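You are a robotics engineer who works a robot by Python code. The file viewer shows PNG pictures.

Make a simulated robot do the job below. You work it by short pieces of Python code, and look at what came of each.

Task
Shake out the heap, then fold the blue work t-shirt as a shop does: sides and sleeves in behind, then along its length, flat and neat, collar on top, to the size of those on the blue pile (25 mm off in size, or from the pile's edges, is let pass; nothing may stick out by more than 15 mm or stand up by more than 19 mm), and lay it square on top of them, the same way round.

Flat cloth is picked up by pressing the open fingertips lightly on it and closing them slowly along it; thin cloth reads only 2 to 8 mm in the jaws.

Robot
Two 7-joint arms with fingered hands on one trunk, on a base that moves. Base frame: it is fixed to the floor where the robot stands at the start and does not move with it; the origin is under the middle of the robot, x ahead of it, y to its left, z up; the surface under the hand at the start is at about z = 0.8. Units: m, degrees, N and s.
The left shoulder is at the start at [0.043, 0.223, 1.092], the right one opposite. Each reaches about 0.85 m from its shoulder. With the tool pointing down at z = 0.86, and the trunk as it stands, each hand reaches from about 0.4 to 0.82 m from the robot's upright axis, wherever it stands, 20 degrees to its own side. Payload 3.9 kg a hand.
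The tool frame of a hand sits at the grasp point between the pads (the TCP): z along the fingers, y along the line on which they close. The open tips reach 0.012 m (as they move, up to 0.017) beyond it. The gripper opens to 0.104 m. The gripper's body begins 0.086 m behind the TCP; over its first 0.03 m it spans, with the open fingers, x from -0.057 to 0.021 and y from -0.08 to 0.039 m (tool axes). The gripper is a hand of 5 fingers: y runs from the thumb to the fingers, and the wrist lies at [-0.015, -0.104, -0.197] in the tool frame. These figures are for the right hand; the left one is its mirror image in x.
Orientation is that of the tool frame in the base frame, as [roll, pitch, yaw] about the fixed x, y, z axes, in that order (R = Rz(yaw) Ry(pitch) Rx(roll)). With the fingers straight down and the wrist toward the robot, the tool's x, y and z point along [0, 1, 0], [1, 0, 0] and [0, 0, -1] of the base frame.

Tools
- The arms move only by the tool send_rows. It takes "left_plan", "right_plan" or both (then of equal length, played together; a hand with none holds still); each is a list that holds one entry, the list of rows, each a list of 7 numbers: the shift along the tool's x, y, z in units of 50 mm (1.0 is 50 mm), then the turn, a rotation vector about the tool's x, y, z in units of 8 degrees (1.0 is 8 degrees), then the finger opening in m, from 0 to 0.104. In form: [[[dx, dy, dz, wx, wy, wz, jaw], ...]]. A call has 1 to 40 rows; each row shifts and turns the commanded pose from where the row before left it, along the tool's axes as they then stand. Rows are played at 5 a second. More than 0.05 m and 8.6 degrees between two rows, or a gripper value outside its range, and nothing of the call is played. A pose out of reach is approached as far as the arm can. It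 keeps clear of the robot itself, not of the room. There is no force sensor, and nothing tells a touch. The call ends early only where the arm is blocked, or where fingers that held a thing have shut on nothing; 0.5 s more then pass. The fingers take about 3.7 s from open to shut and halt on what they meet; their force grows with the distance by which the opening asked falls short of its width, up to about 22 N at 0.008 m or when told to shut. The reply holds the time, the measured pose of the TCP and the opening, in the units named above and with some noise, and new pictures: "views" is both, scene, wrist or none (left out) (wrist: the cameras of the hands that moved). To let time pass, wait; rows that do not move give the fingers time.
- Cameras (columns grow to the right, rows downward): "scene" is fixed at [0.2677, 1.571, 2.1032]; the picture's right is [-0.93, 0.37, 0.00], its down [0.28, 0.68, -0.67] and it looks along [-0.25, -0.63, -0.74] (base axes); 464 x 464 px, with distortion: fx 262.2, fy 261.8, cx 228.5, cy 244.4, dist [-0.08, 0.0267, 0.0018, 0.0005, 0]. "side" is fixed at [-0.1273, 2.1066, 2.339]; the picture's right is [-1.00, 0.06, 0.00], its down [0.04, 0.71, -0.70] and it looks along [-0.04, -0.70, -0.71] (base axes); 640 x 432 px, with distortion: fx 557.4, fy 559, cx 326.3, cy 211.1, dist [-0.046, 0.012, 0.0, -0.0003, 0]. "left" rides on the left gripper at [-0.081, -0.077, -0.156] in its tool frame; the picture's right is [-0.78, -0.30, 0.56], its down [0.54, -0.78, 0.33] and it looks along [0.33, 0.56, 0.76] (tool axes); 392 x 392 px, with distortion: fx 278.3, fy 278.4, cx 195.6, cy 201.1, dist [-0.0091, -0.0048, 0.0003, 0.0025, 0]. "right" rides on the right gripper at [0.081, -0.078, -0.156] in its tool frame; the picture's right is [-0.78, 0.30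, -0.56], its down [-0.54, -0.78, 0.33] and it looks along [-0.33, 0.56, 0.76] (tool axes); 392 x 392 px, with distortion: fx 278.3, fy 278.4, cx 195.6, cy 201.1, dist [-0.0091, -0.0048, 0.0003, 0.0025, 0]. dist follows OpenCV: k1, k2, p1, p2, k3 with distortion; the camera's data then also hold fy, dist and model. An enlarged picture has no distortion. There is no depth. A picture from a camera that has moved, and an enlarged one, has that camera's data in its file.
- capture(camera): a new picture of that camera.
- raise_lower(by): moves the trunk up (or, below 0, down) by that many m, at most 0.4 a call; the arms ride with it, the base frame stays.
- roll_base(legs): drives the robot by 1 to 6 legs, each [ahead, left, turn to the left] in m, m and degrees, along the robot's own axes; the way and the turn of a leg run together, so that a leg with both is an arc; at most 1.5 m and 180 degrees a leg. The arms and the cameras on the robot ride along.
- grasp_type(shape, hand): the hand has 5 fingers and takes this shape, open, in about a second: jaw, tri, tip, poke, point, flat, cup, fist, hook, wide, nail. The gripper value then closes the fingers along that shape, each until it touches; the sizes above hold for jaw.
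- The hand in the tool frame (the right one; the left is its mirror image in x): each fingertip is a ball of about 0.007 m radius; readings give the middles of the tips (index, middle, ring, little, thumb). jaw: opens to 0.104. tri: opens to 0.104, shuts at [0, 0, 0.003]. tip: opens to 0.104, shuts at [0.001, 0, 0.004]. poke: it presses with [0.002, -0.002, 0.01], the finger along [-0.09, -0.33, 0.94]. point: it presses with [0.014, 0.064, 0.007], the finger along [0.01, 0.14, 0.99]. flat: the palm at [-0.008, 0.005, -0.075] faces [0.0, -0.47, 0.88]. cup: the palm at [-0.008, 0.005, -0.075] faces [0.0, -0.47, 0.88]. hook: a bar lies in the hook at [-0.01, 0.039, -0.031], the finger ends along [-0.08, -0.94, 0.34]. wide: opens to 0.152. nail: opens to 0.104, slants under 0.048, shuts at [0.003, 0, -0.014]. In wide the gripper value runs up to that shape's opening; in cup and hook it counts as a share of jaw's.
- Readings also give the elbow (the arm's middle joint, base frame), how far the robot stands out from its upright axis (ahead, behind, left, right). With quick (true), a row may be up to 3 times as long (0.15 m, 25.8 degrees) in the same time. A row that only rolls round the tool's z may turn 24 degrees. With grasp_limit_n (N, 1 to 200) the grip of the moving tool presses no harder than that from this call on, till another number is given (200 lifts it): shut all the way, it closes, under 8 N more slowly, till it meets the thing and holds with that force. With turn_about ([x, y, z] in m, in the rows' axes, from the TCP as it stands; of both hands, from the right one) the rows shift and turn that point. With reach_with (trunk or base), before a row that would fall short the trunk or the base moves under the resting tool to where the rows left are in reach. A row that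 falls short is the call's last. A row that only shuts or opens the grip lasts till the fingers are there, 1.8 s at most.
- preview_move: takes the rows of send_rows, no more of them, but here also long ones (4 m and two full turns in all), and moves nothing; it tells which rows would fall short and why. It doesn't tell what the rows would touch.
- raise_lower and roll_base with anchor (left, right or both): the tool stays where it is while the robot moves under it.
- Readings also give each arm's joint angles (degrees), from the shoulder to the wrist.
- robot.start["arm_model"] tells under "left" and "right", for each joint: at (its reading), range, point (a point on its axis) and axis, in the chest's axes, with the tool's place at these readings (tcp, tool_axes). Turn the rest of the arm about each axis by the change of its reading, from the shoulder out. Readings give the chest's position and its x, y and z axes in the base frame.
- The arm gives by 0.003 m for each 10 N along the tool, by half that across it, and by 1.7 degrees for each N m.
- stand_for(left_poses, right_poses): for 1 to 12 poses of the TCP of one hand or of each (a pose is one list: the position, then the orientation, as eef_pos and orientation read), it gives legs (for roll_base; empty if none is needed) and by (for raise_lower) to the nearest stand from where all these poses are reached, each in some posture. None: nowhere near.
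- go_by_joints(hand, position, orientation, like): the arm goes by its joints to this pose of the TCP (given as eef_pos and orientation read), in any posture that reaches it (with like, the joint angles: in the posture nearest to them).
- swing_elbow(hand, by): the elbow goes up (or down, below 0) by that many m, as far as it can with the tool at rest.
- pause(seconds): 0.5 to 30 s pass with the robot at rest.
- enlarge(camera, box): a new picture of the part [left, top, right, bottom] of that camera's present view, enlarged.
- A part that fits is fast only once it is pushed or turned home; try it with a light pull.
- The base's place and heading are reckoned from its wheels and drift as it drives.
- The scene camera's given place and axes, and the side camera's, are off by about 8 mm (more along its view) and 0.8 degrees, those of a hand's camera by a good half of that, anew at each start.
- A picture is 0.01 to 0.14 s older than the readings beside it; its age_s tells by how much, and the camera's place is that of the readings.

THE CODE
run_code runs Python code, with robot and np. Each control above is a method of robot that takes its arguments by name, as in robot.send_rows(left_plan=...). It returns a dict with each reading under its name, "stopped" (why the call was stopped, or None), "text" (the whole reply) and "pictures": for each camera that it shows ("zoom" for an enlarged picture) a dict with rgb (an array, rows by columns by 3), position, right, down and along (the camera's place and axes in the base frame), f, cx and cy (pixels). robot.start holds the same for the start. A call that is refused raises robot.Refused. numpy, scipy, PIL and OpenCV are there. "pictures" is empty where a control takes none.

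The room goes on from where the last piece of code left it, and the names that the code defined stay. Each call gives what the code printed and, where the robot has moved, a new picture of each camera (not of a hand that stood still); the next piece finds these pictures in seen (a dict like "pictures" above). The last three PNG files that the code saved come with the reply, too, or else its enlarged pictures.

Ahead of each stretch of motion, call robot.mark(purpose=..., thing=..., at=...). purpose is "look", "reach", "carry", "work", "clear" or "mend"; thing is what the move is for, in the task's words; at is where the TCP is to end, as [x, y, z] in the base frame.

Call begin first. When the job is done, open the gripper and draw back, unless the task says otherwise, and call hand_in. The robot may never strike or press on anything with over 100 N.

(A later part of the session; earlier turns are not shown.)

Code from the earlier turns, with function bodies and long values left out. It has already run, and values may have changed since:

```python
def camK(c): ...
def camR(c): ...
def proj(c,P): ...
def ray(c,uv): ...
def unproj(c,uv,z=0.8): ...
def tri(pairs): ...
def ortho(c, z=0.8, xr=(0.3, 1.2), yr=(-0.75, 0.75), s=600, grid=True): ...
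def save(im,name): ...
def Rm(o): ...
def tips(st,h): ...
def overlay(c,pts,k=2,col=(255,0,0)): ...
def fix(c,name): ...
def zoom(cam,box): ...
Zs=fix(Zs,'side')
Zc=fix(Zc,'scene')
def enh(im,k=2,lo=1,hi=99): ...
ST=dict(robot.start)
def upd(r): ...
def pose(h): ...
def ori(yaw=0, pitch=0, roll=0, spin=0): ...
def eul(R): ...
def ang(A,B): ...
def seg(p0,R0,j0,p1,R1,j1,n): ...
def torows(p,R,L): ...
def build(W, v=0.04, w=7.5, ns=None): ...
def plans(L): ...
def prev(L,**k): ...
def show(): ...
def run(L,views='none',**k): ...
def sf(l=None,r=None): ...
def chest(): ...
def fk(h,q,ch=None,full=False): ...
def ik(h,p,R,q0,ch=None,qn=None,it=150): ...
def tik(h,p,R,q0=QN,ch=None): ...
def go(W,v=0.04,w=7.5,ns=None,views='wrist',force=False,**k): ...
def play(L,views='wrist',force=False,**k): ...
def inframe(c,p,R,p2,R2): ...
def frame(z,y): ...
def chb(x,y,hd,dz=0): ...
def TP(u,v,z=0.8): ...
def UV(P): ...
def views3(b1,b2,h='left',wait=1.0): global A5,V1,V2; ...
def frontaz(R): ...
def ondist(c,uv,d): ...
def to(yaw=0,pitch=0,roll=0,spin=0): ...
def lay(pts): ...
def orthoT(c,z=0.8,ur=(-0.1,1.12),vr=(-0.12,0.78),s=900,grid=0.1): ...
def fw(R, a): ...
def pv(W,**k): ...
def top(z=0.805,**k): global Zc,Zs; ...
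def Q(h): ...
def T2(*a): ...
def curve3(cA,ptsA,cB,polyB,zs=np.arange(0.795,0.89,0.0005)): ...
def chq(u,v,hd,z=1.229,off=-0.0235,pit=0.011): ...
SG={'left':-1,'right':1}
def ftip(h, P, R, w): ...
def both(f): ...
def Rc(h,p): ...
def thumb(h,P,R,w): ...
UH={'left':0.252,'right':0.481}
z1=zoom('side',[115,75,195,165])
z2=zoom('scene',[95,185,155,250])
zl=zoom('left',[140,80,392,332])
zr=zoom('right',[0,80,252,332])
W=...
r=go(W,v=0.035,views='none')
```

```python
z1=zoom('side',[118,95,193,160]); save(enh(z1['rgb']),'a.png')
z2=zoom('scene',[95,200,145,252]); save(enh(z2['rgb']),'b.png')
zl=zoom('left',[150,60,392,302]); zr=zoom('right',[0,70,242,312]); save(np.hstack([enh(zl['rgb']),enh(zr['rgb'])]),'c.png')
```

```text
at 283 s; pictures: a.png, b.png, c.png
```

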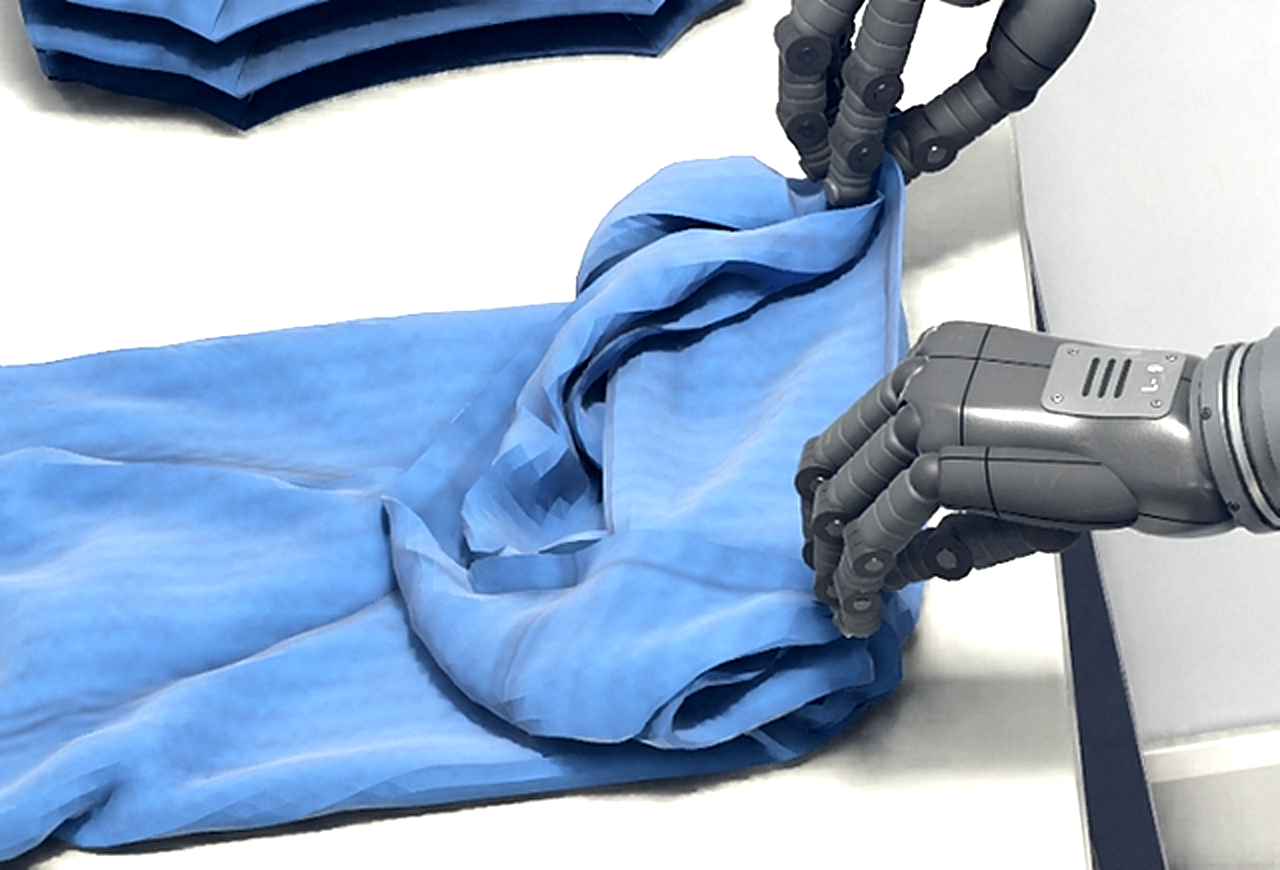

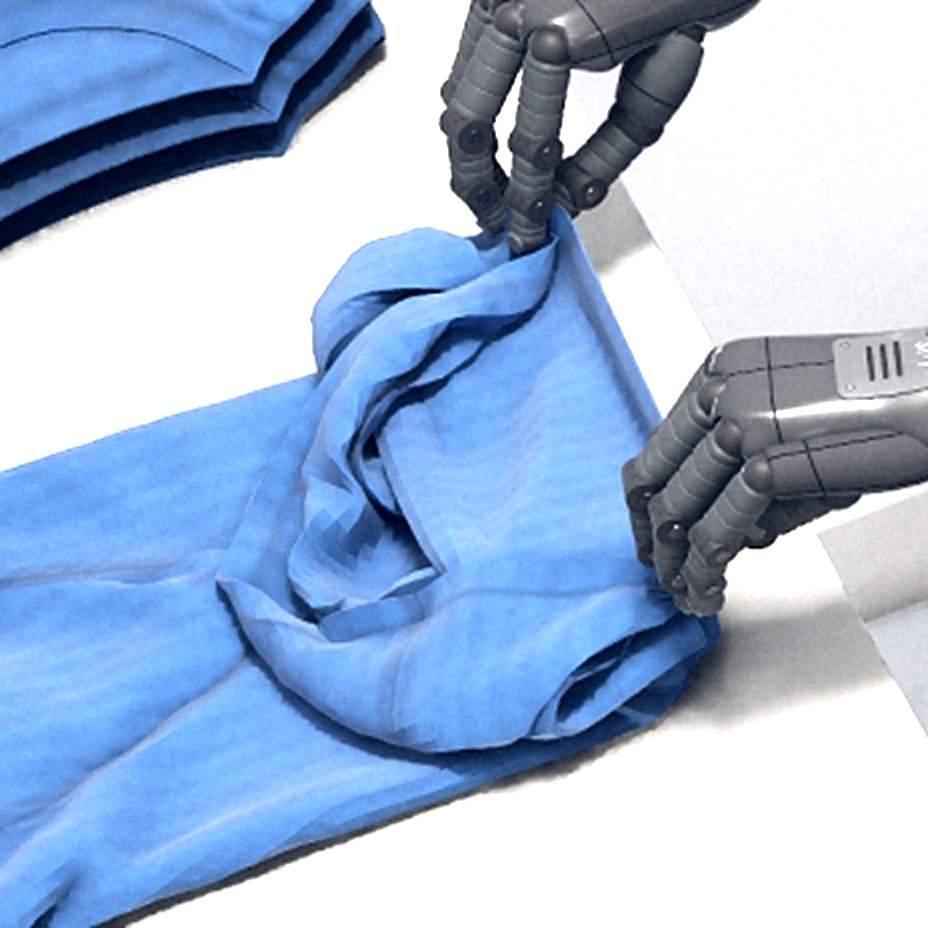

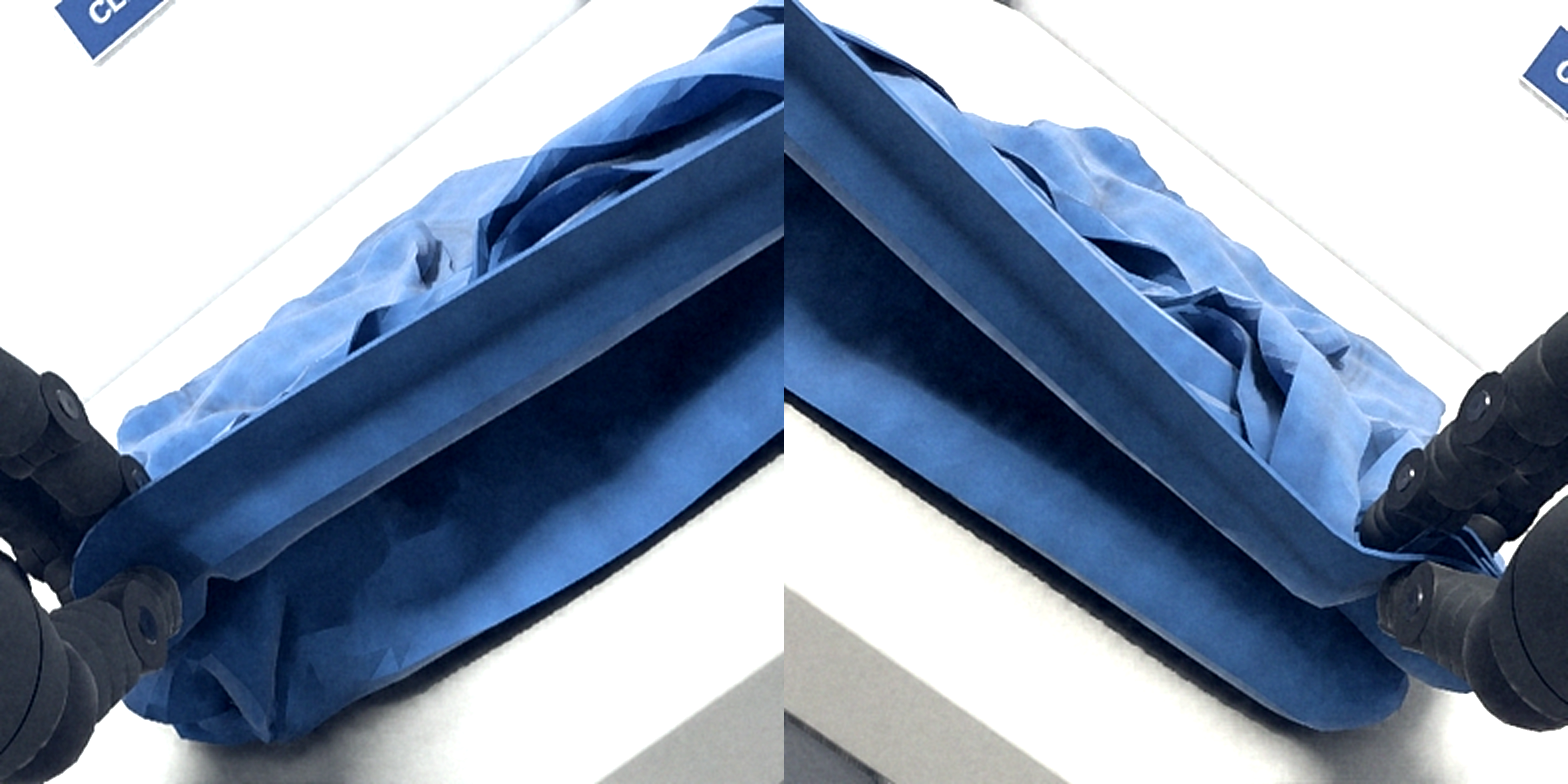

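```python
robot.mark(purpose='mend',thing='blue work t-shirt: make room to lay the hem half flat',at=TP(0.365,0.345,0.82).tolist())
W={'left':[(TP(0.252,0.04,0.85),None,0.03),(TP(0.235,0.0,0.868),to(-15,36),0.04),(TP(0.25,0.03,0.93),to(-10,32),0.03),(TP(0.345,0.215,0.915),to(-5,30),0.012)]}
r=go(W,v=0.04,ns=[3,2,2,4],views='none')
r=upd(robot.roll_base(legs=[[0.125,0,0]],anchor='right')); show()
print(UV(np.array([*ST['robot x, y, heading'][:2],0])).round(3), UV(pose('left')[0]).round(3), UV(pose('right')[0]).round(3))
top(ur=(-0.1,0.8),vr=(-0.1,0.72),s=850)
pv({'left':[ftip('left',TP(0.372,0.352,0.8135),to(0,25),0.012)]})
```

```text
left [0.6085, 0.1111, 0.915] [150.0, 0.1, 95.3] w 0.0126 elb [0.144, 0.238, 1.021] q [48.6, 2.9, -46.0, 60.5, -12.6, -42.8, 52.0]
right [0.4654, -0.054, 0.8549] [140.0, -0.2, 115.1] w 0.0 elb [0.078, -0.378, 0.949] q [14.2, 29.0, -39.8, 99.9, -27.2, -27.9, 60.6]
t 286.6 base [-0.0787, -0.0279, 9.7] chest [-0.1057, -0.0339, 1.2297] [0.9855, 0.1694, -0.0107] trunk [-0.344, 0.047] stopped None
left [0.7303, 0.1313, 0.9153] [150.0, 0.1, 95.3] w 0.0126 elb [0.266, 0.258, 1.022] q [48.6, 2.8, -46.0, 60.1, -12.7, -42.6, 52.1]
right [0.464, -0.0549, 0.855] [140.0, -0.2, 115.1] w 0.0 elb [0.093, -0.392, 0.948] q [-8.3, 32.0, -34.7, 119.0, -40.3, -31.1, 63.2]
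t 289.9 base [0.0426, -0.008, 9.6] chest [0.0155, -0.014, 1.2303] [0.9854, 0.1699, -0.0094] trunk [-0.344, 0.047] stopped None
[[ 0.362 -0.363  0.   ]] [[0.346 0.339 0.915]] [[0.482 0.044 0.855]]
['every row is in reach']
at 290 s; pictures: scene, left, side, a.png, b.png
```

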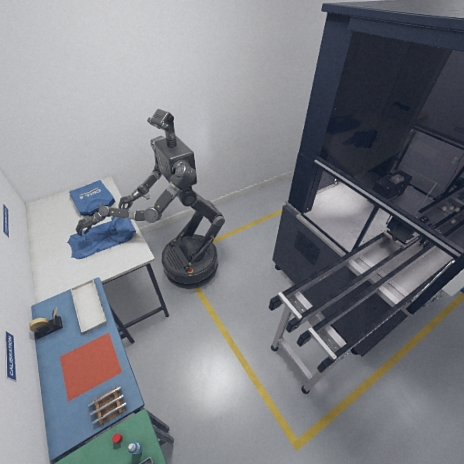

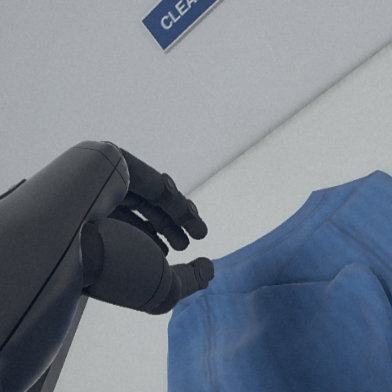

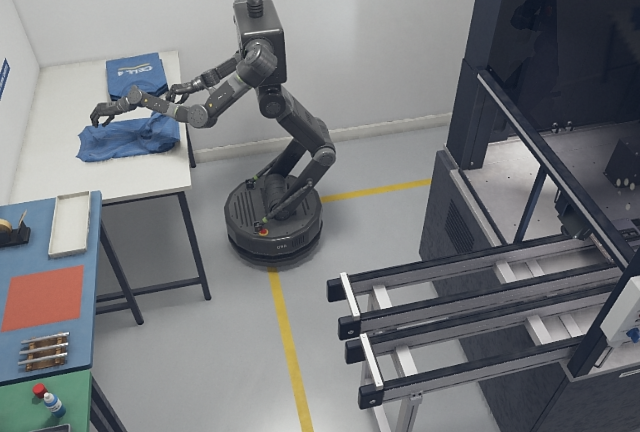

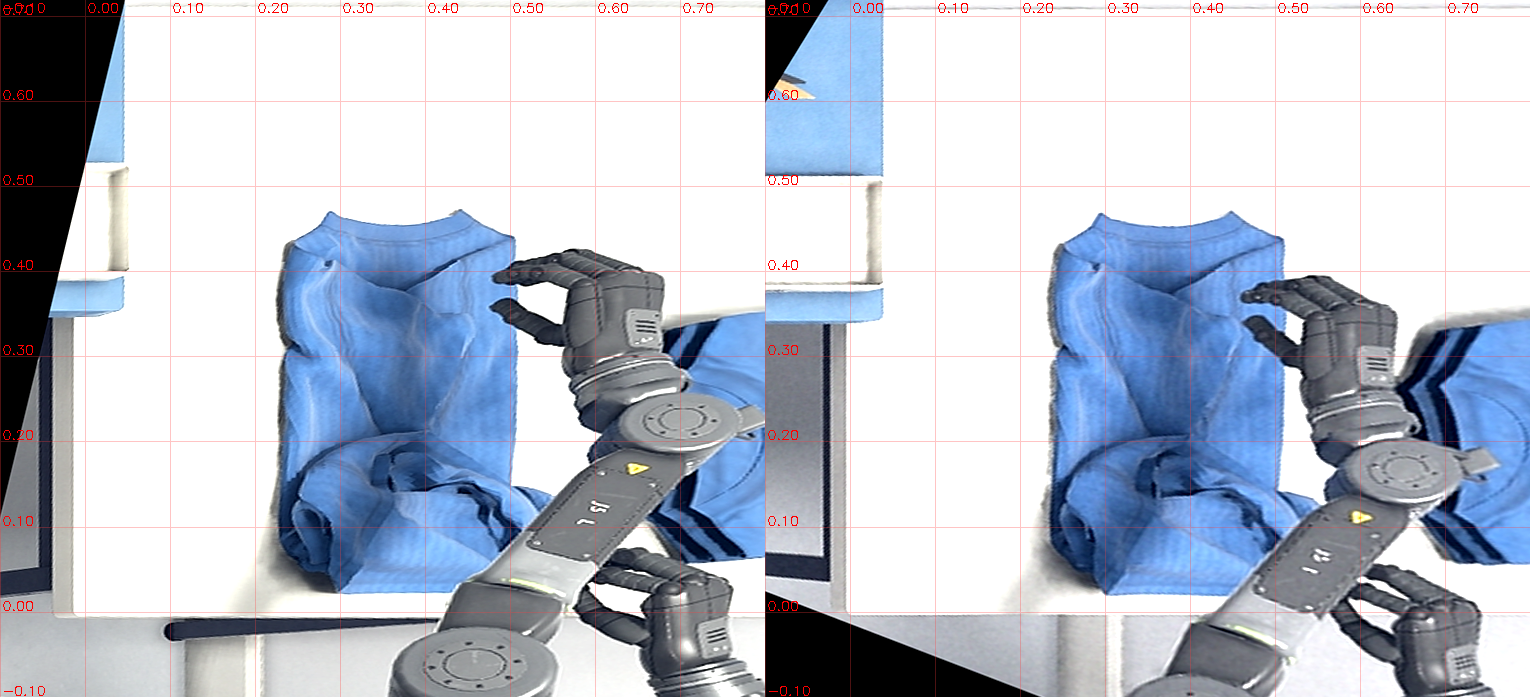

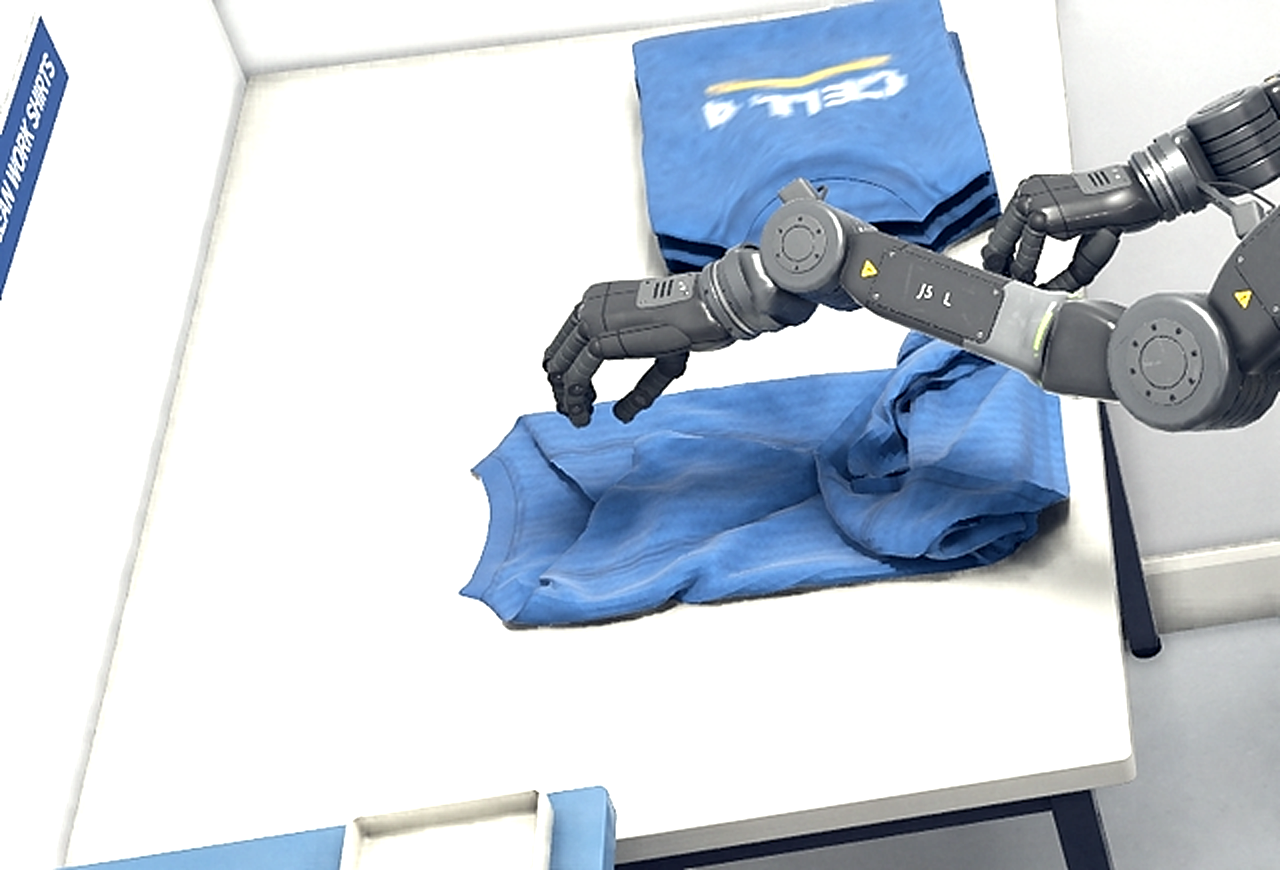

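```python
top()
for h in ('left','right'):
    p,R=pose(h); print(h,UV(p).round(3))
print({k:v for k,v in ST.items() if k not in ('text','pictures')})
```

```text
left [[0.346 0.339 0.915]]
right [[0.482 0.044 0.855]]
{'stopped': None, 't': 289.9, 'left_eef_pos': [0.7303, 0.1313, 0.9153], 'left_orientation': [150.0, 0.1, 95.3], 'left_gripper_width': 0.0126, 'left_shape': 'jaw', 'left_fingertips': [[-0.0062, 0.0125, 0.0039], [0.0105, 0.0129, 0.0037], [0.0278, 0.0139, -0.0002], [0.0429, 0.015, -0.0117], [-0.0002, -0.0139, 0.0035]], 'left_joint angles': [48.6, 2.8, -46.0, 60.1, -12.7, -42.6, 52.1], 'left_elbow': [0.266, 0.258, 1.022], 'right_eef_pos': [0.464, -0.0549, 0.855], 'right_orientation': [140.0, -0.2, 115.1], 'right_gripper_width': 0.0, 'right_shape': 'jaw', 'right_fingertips': [[0.008, 0.0047, 0.0053], [-0.0112, 0.0081, 0.0061], [-0.0286, -0.0001, -0.0005], [-0.0432, 0.0017, -0.0121], [-0.0022, -0.007, 0.0021]], 'right_joint angles': [-8.3, 32.0, -34.7, 119.0, -40.3, -31.1, 63.2], 'right_elbow': [0.093, -0.392, 0.948], 'trunk travel left (down, up)': [-0.344, 0.047], 'robot x, y, heading': [0.0426, -0.008, 9.6], 'stands out': [0.74, 0.34, 0.3, 0.46], 'chest position': [0.0155, -0.014, 1.2303], 'chest axes': [[0.9854, 0.1699, -0.0094], [-0.1699, 0.9855, 0.0008], [0.0094, 0.0008, 1.0]], 'arm_model': {'left': {'at': [125.42, 66.65, -75.35, 124.12, 91.33, -97.71, 57.11], 'range': [[-66.0, 170.0], [-23.0, 147.0], [-147.0, 147.0], [2.0, 144.0], [-164.0, 164.0], [-115.0, 115.0], [-172.0, 172.0]], 'point': [[0.0386, 0.1528, 0.0006], [0.0386, 0.2223, 0.0007], [0.0703, 0.3125, 0.0233], [0.1558, 0.5153, 0.0907], [0.1963, 0.4457, 0.1479], [0.2572, 0.2744, 0.2441], [0.2952, 0.2744, 0.2043]], 'axis': [[0.0001, -1.0, -0.0007], [-0.5806, -0.0006, 0.8142], [-0.3227, -0.918, -0.2308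], [0.7508, -0.0998, -0.653], [-0.2962, 0.8327, -0.4678], [-0.6077, -0.5422, -0.5803], [-0.6905, -0.0004, 0.7234]], 'slides': [False, False, False, False, False, False, False], 'tcp': [0.3838, 0.2595, 0.0603], 'tool_axes': [[0.0005, 1.0, 0.001], [0.9932, -0.0006, 0.1161], [0.1161, 0.001, -0.9932]]}, 'right': {'at': [111.26, 38.5, -73.32, 107.84, -105.87, 97.33, -114.23], 'range': [[-66.0, 170.0], [-23.0, 147.0], [-147.0, 147.0], [2.0, 144.0], [-164.0, 164.0], [-115.0, 115.0], [-172.0, 172.0]], 'point': [[0.0386, -0.1543, 0.0004], [0.0386, -0.2238, 0.0004], [0.1103, -0.285, 0.0283], [0.2865, -0.4128, 0.1032], [0.3231, -0.3326, 0.1478], [0.3654, -0.1467, 0.2247], [0.4034, -0.1466, 0.185]], 'axis': [[0.0001, -1.0, -0.0007], [0.3637, 0.0007, -0.9315], [0.729, -0.6227, 0.2842], [-0.5148, -0.2252, 0.8272], [0.206, 0.9041, 0.3743], [-0.6596, 0.4109, -0.6293], [0.6906, 0.001, -0.7232]], 'slides': [False, False, False, False, False, False, False], 'tcp': [0.4921, -0.1314, 0.041], 'tool_axes': [[-0.0003, 1.0, 0.001], [0.9932, 0.0002, 0.1163], [0.1163, 0.0011, -0.9932]]}}, "left joints allow a turn about the tool's z of": [40.0, -60.0], 'right hand out of reach, approached as far as the arm can': 'row 8 (row 8: joint 7 at its end (1 is at the shoulder); short by 0.013 m and 5.0 degrees)', "right joints allow a turn about the tool's z of": [60.0, -300.0]}
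at 290 s; pictures: b.png
```

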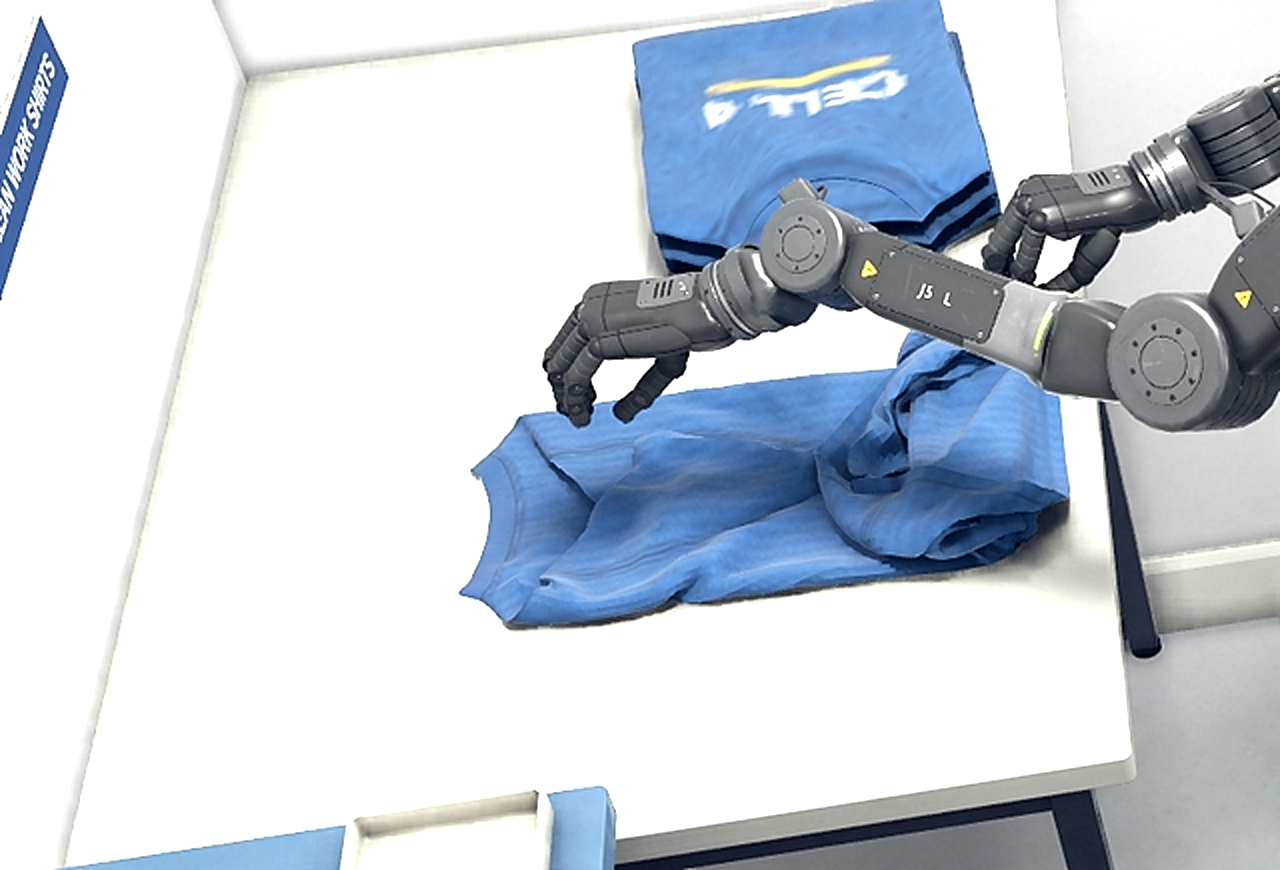

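View /tmp/a.png

```text
The path /tmp/a.png does not exist. Please provide a valid path.
```

```python
import os; print(os.getcwd())
L=robot.capture(camera='left')['pictures']['left']; Rr=robot.capture(camera='right')['pictures']['right']
save(np.hstack([enh(L['rgb']),enh(Rr['rgb'])]),'c.png')
save(np.hstack([orthoT(Zs,0.81,ur=(0,0.8),vr=(-0.1,0.72),s=850),orthoT(Zc,0.81,ur=(0,0.8),vr=(-0.1,0.72),s=850)]),'a.png')
```

```text
/workdir/runs/start0
at 290 s; pictures: c.png, a.png
```

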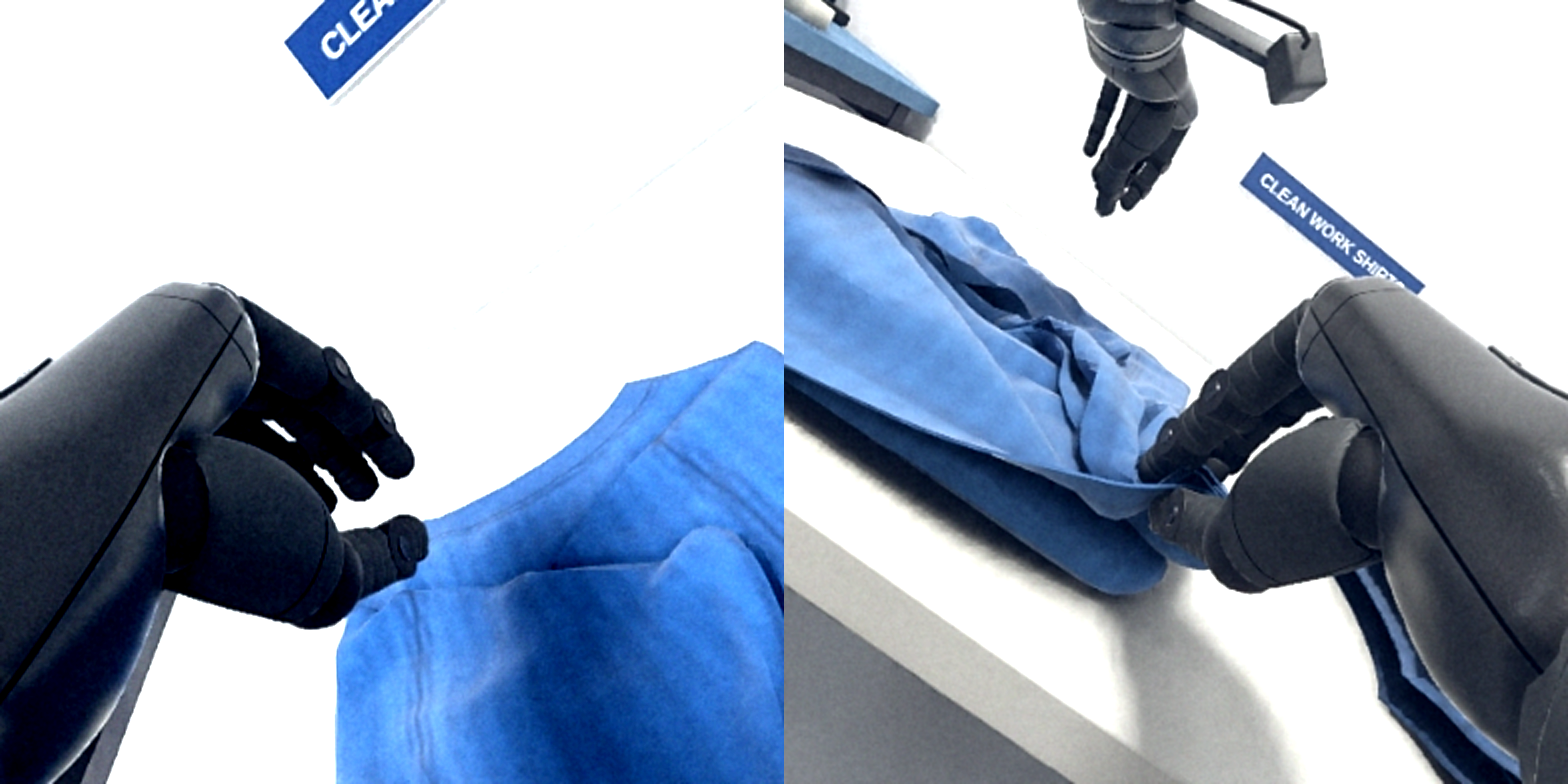

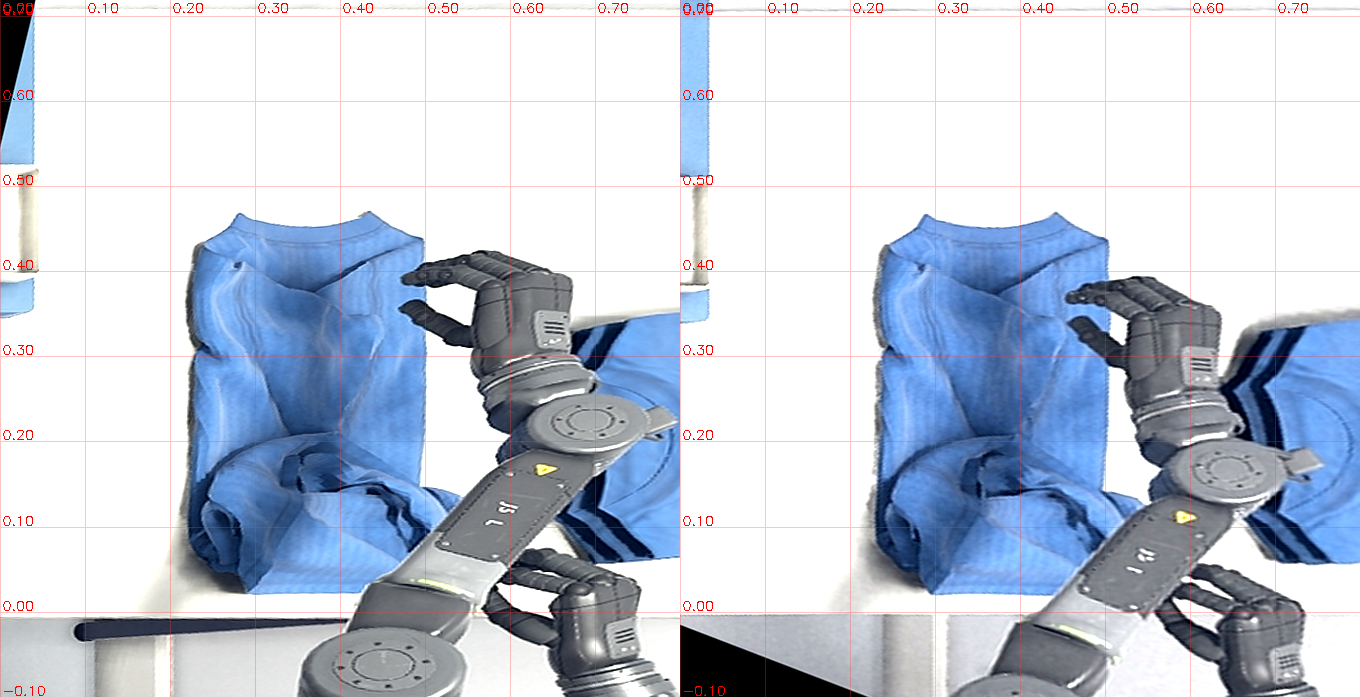

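```python
W={'left':[ftip('left',TP(0.372,0.352,0.84),to(0,25),0.012),ftip('left',TP(0.372,0.352,0.8135),to(0,25),0.012)]}
robot.mark(purpose='mend',thing='blue work t-shirt (slide it back to lay the hem out)',at=list(map(float,W['left'][-1][0])))
r=go(W,v=[0.035,0.012])
print(UV(tips(ST,'left')).round(3)); print(UV(pose('left')[0]).round(4), UV(W['left'][-1][0]).round(4))
top()
```

```text
left [0.7347, 0.101, 0.8179] [155.0, 0.0, 99.8] w 0.013 elb [0.293, 0.194, 1.054] q [55.7, -8.6, -63.5, 27.8, -18.0, -33.6, 78.5]
right [0.463, -0.0552, 0.8555] [139.9, -0.2, 115.1] w 0.0 elb [0.093, -0.392, 0.947] q [-8.3, 32.0, -34.7, 119.0, -40.3, -31.1, 63.2]
t 291.6 base [0.0425, -0.008, 9.6] chest [0.0139, -0.0145, 1.2302] [0.9854, 0.1699, -0.008] trunk [-0.344, 0.047] stopped None
[[0.382 0.351 0.82 ]
 [0.366 0.351 0.82 ]
 [0.348 0.35  0.824]
 [0.333 0.346 0.835]
 [0.377 0.33  0.813]]
[[0.3762 0.3376 0.8179]] [[0.3742 0.3381 0.8121]]
at 292 s; pictures: scene, left, side, b.png
```

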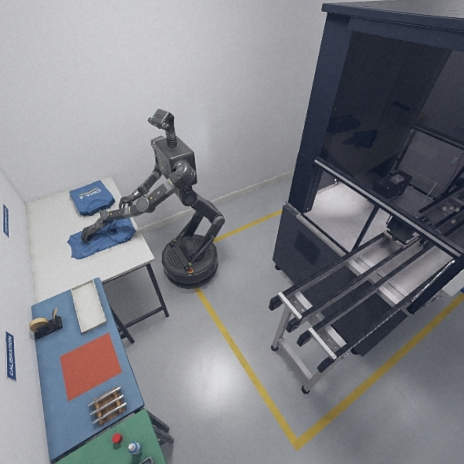

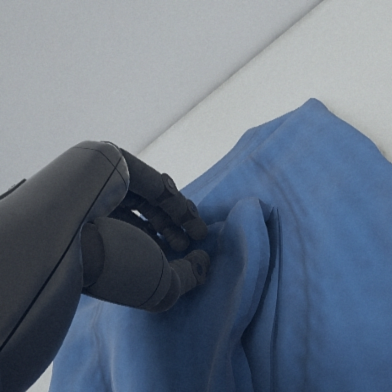

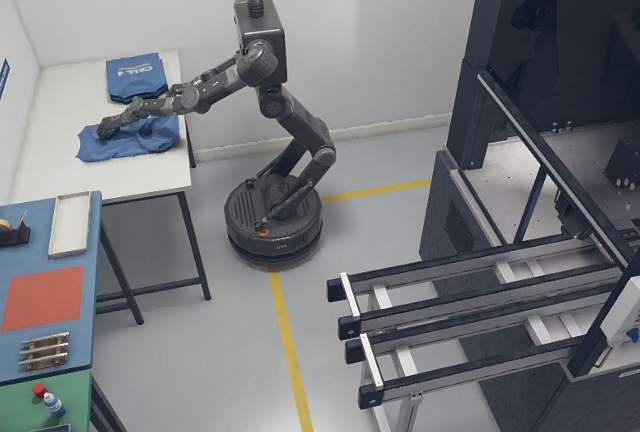

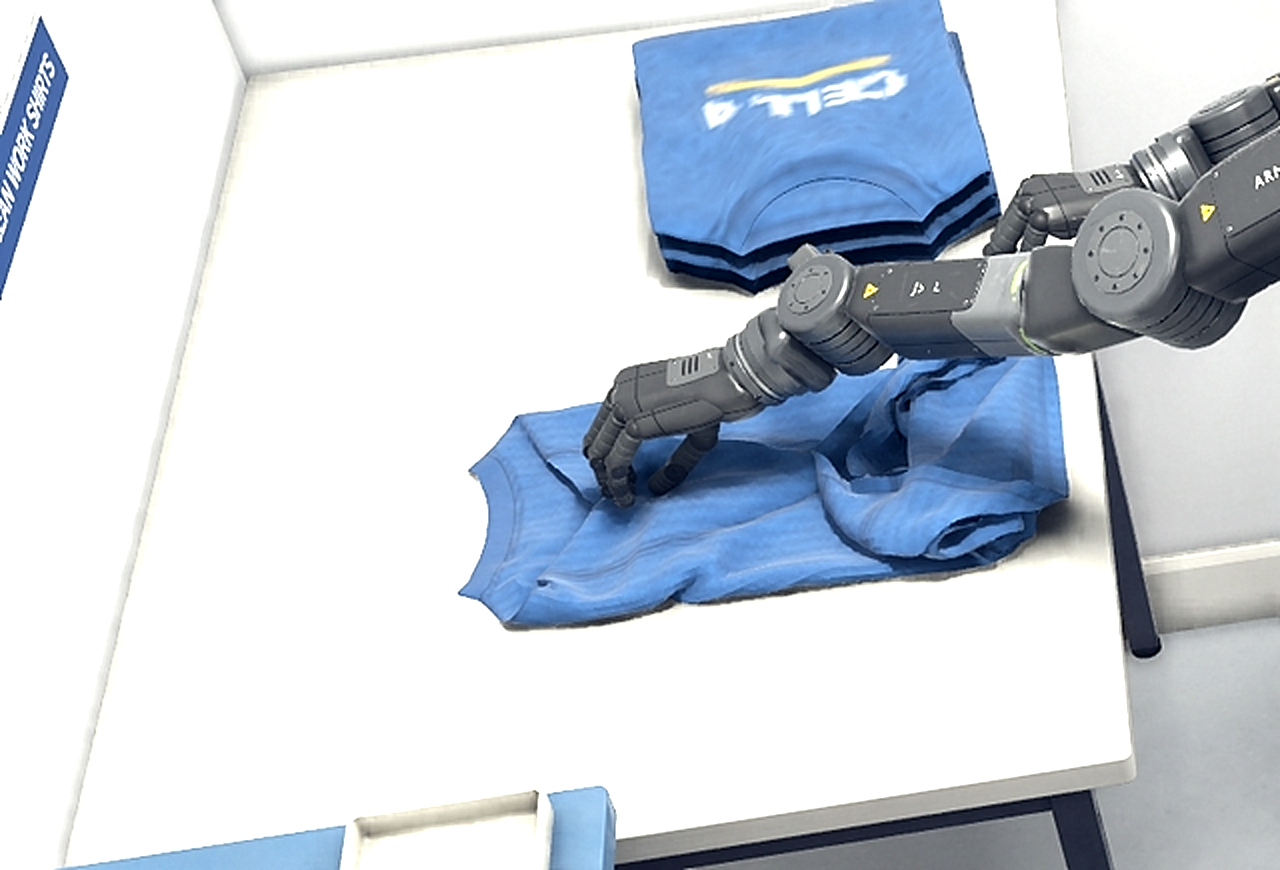

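```python
robot.mark(purpose='mend',thing='blue work t-shirt (slide it back to lay the hem out)',at=list(map(float,TP(0.376,0.528,0.818))))
r=upd(robot.roll_base(legs=[[0.07,0,0]])); show()
print(UV(tips(ST,'left')).round(3))
top()
```

```text
left [0.8038, 0.1111, 0.8206] [154.9, 0.2, 99.6] w 0.0134 elb [0.361, 0.205, 1.055] q [55.9, -8.6, -63.3, 27.9, -17.7, -33.7, 78.3]
right [0.5307, -0.0442, 0.8555] [139.9, -0.2, 115.1] w 0.0 elb [0.161, -0.381, 0.947] q [-8.2, 32.0, -34.7, 119.0, -40.3, -31.1, 63.2]
t 293.4 base [0.1092, 0.0051, 9.5] chest [0.0817, -0.0032, 1.2301] [0.9856, 0.1692, -0.0079] trunk [-0.344, 0.047] stopped None
[[0.385 0.42  0.822]
 [0.368 0.421 0.823]
 [0.35  0.419 0.826]
 [0.335 0.416 0.837]
 [0.378 0.397 0.813]]
at 294 s; pictures: scene, right, left, side, b.png
```

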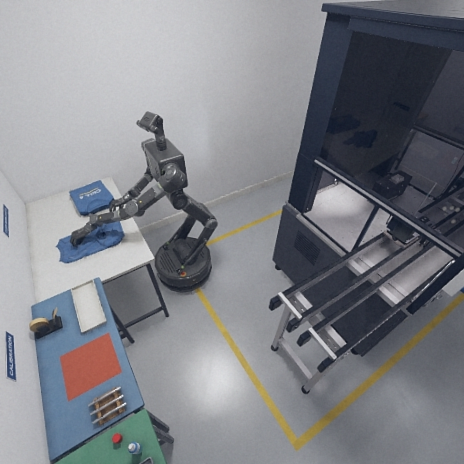

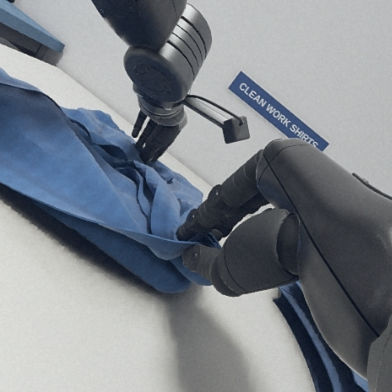

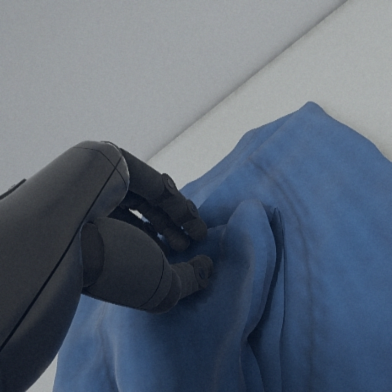

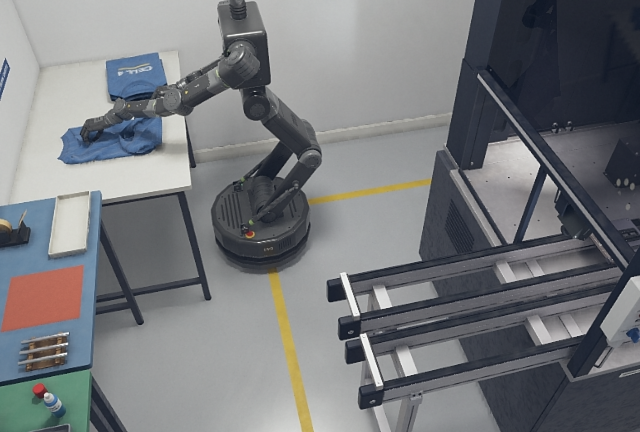

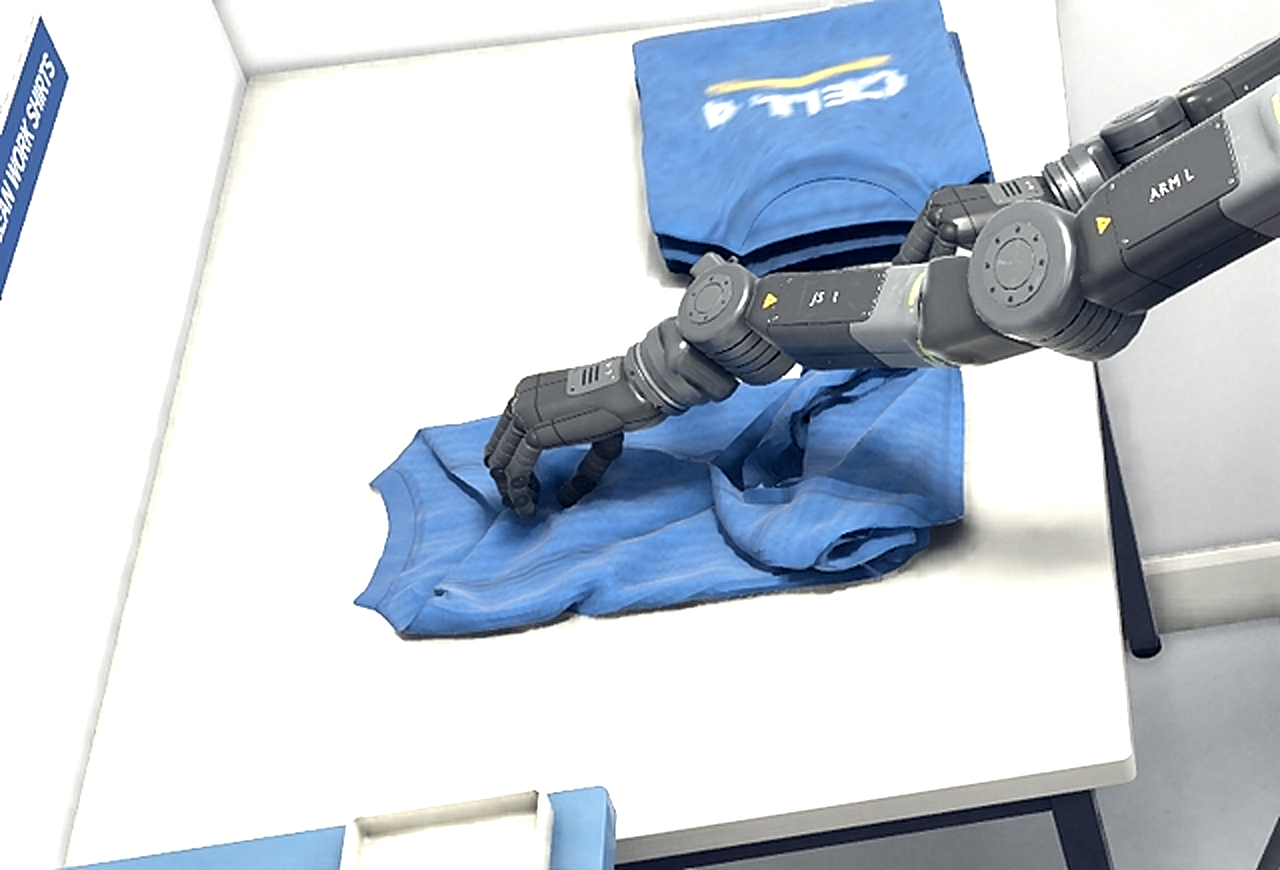

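```python
p,R=pose('left')
r=go({'left':[(p+np.array([0,0,0.003]),R,0.012)]},views='none')
print(UV(tips(ST,'left')).round(4))
```

```text
left [0.8051, 0.1118, 0.8219] [155.0, 0.1, 99.7] w 0.0078 elb [0.361, 0.208, 1.054] q [55.7, -8.0, -63.0, 29.3, -17.3, -34.5, 77.4]
right [0.5323, -0.0437, 0.8548] [140.0, -0.2, 115.0] w 0.0 elb [0.161, -0.381, 0.947] q [-8.2, 32.0, -34.7, 119.1, -40.2, -31.2, 63.1]
t 297.0 base [0.1093, 0.0052, 9.5] chest [0.084, -0.0026, 1.2301] [0.9855, 0.1692, -0.0099] trunk [-0.344, 0.047] stopped None
[[0.3846 0.4192 0.8226]
 [0.3667 0.4193 0.823 ]
 [0.3498 0.4135 0.8237]
 [0.3348 0.4099 0.8359]
 [0.3789 0.4009 0.8151]]
at 297 s; pictures: scene, left, side
```

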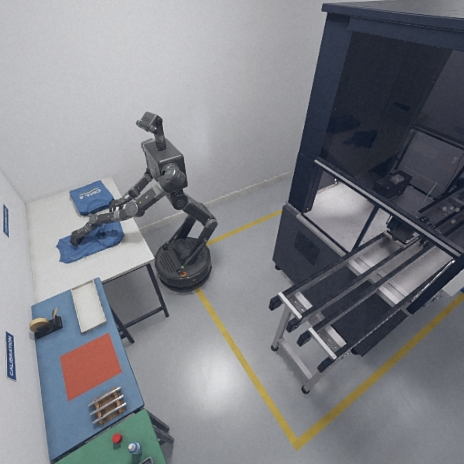

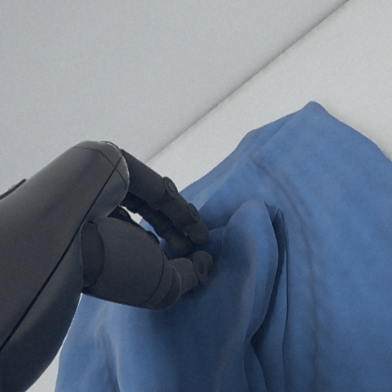

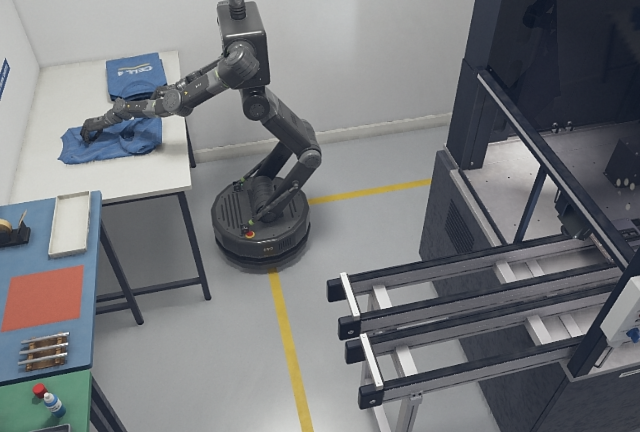

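```python
p,R=pose('left')
r=go({'left':[(p+np.array([0,0,-0.0055]),R,0.012)]},views='none')
print(UV(tips(ST,'left')).round(4), p[2]-0.0055)
r=upd(robot.roll_base(legs=[[0.127,0,0]])); show()
print(UV(tips(ST,'left')).round(3)); print(UV(np.array([*ST['robot x, y, heading'][:2],0])))
top()
```

```text
left [0.8047, 0.1108, 0.8191] [154.9, 0.1, 99.6] w 0.0078 elb [0.364, 0.207, 1.058] q [56.9, -8.3, -67.9, 27.7, -15.1, -33.9, 80.6]
right [0.5316, -0.0438, 0.855] [140.0, -0.2, 115.1] w 0.0 elb [0.161, -0.381, 0.947] q [-8.2, 32.0, -34.7, 119.1, -40.2, -31.2, 63.1]
t 300.6 base [0.1093, 0.0052, 9.5] chest [0.0831, -0.0028, 1.2299] [0.9855, 0.1692, -0.0093] trunk [-0.344, 0.047] stopped None
[[0.3856 0.4186 0.8198]
 [0.3677 0.4187 0.8202]
 [0.3507 0.413  0.8209]
 [0.3357 0.4094 0.8331]
 [0.379  0.4013 0.8141]] 0.8164
left [0.9286, 0.1311, 0.819] [154.9, 0.1, 99.7] w 0.0074 elb [0.487, 0.227, 1.059] q [56.9, -8.3, -67.9, 27.6, -15.1, -33.9, 80.5]
right [0.6556, -0.0234, 0.8547] [140.0, -0.2, 115.1] w 0.0 elb [0.285, -0.36, 0.947] q [-8.2, 32.0, -34.7, 119.1, -40.2, -31.2, 63.1]
t 302.4 base [0.2349, 0.0244, 9.7] chest [0.2071, 0.0176, 1.2299] [0.9855, 0.1695, -0.0098] trunk [-0.344, 0.047] stopped None
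[[0.387 0.544 0.82 ]
 [0.369 0.544 0.82 ]
 [0.353 0.538 0.821]
 [0.338 0.535 0.833]
 [0.381 0.527 0.814]]
[[ 0.3636048 -0.1677     0.       ]]
at 302 s; pictures: scene, right, left, side, b.png
```

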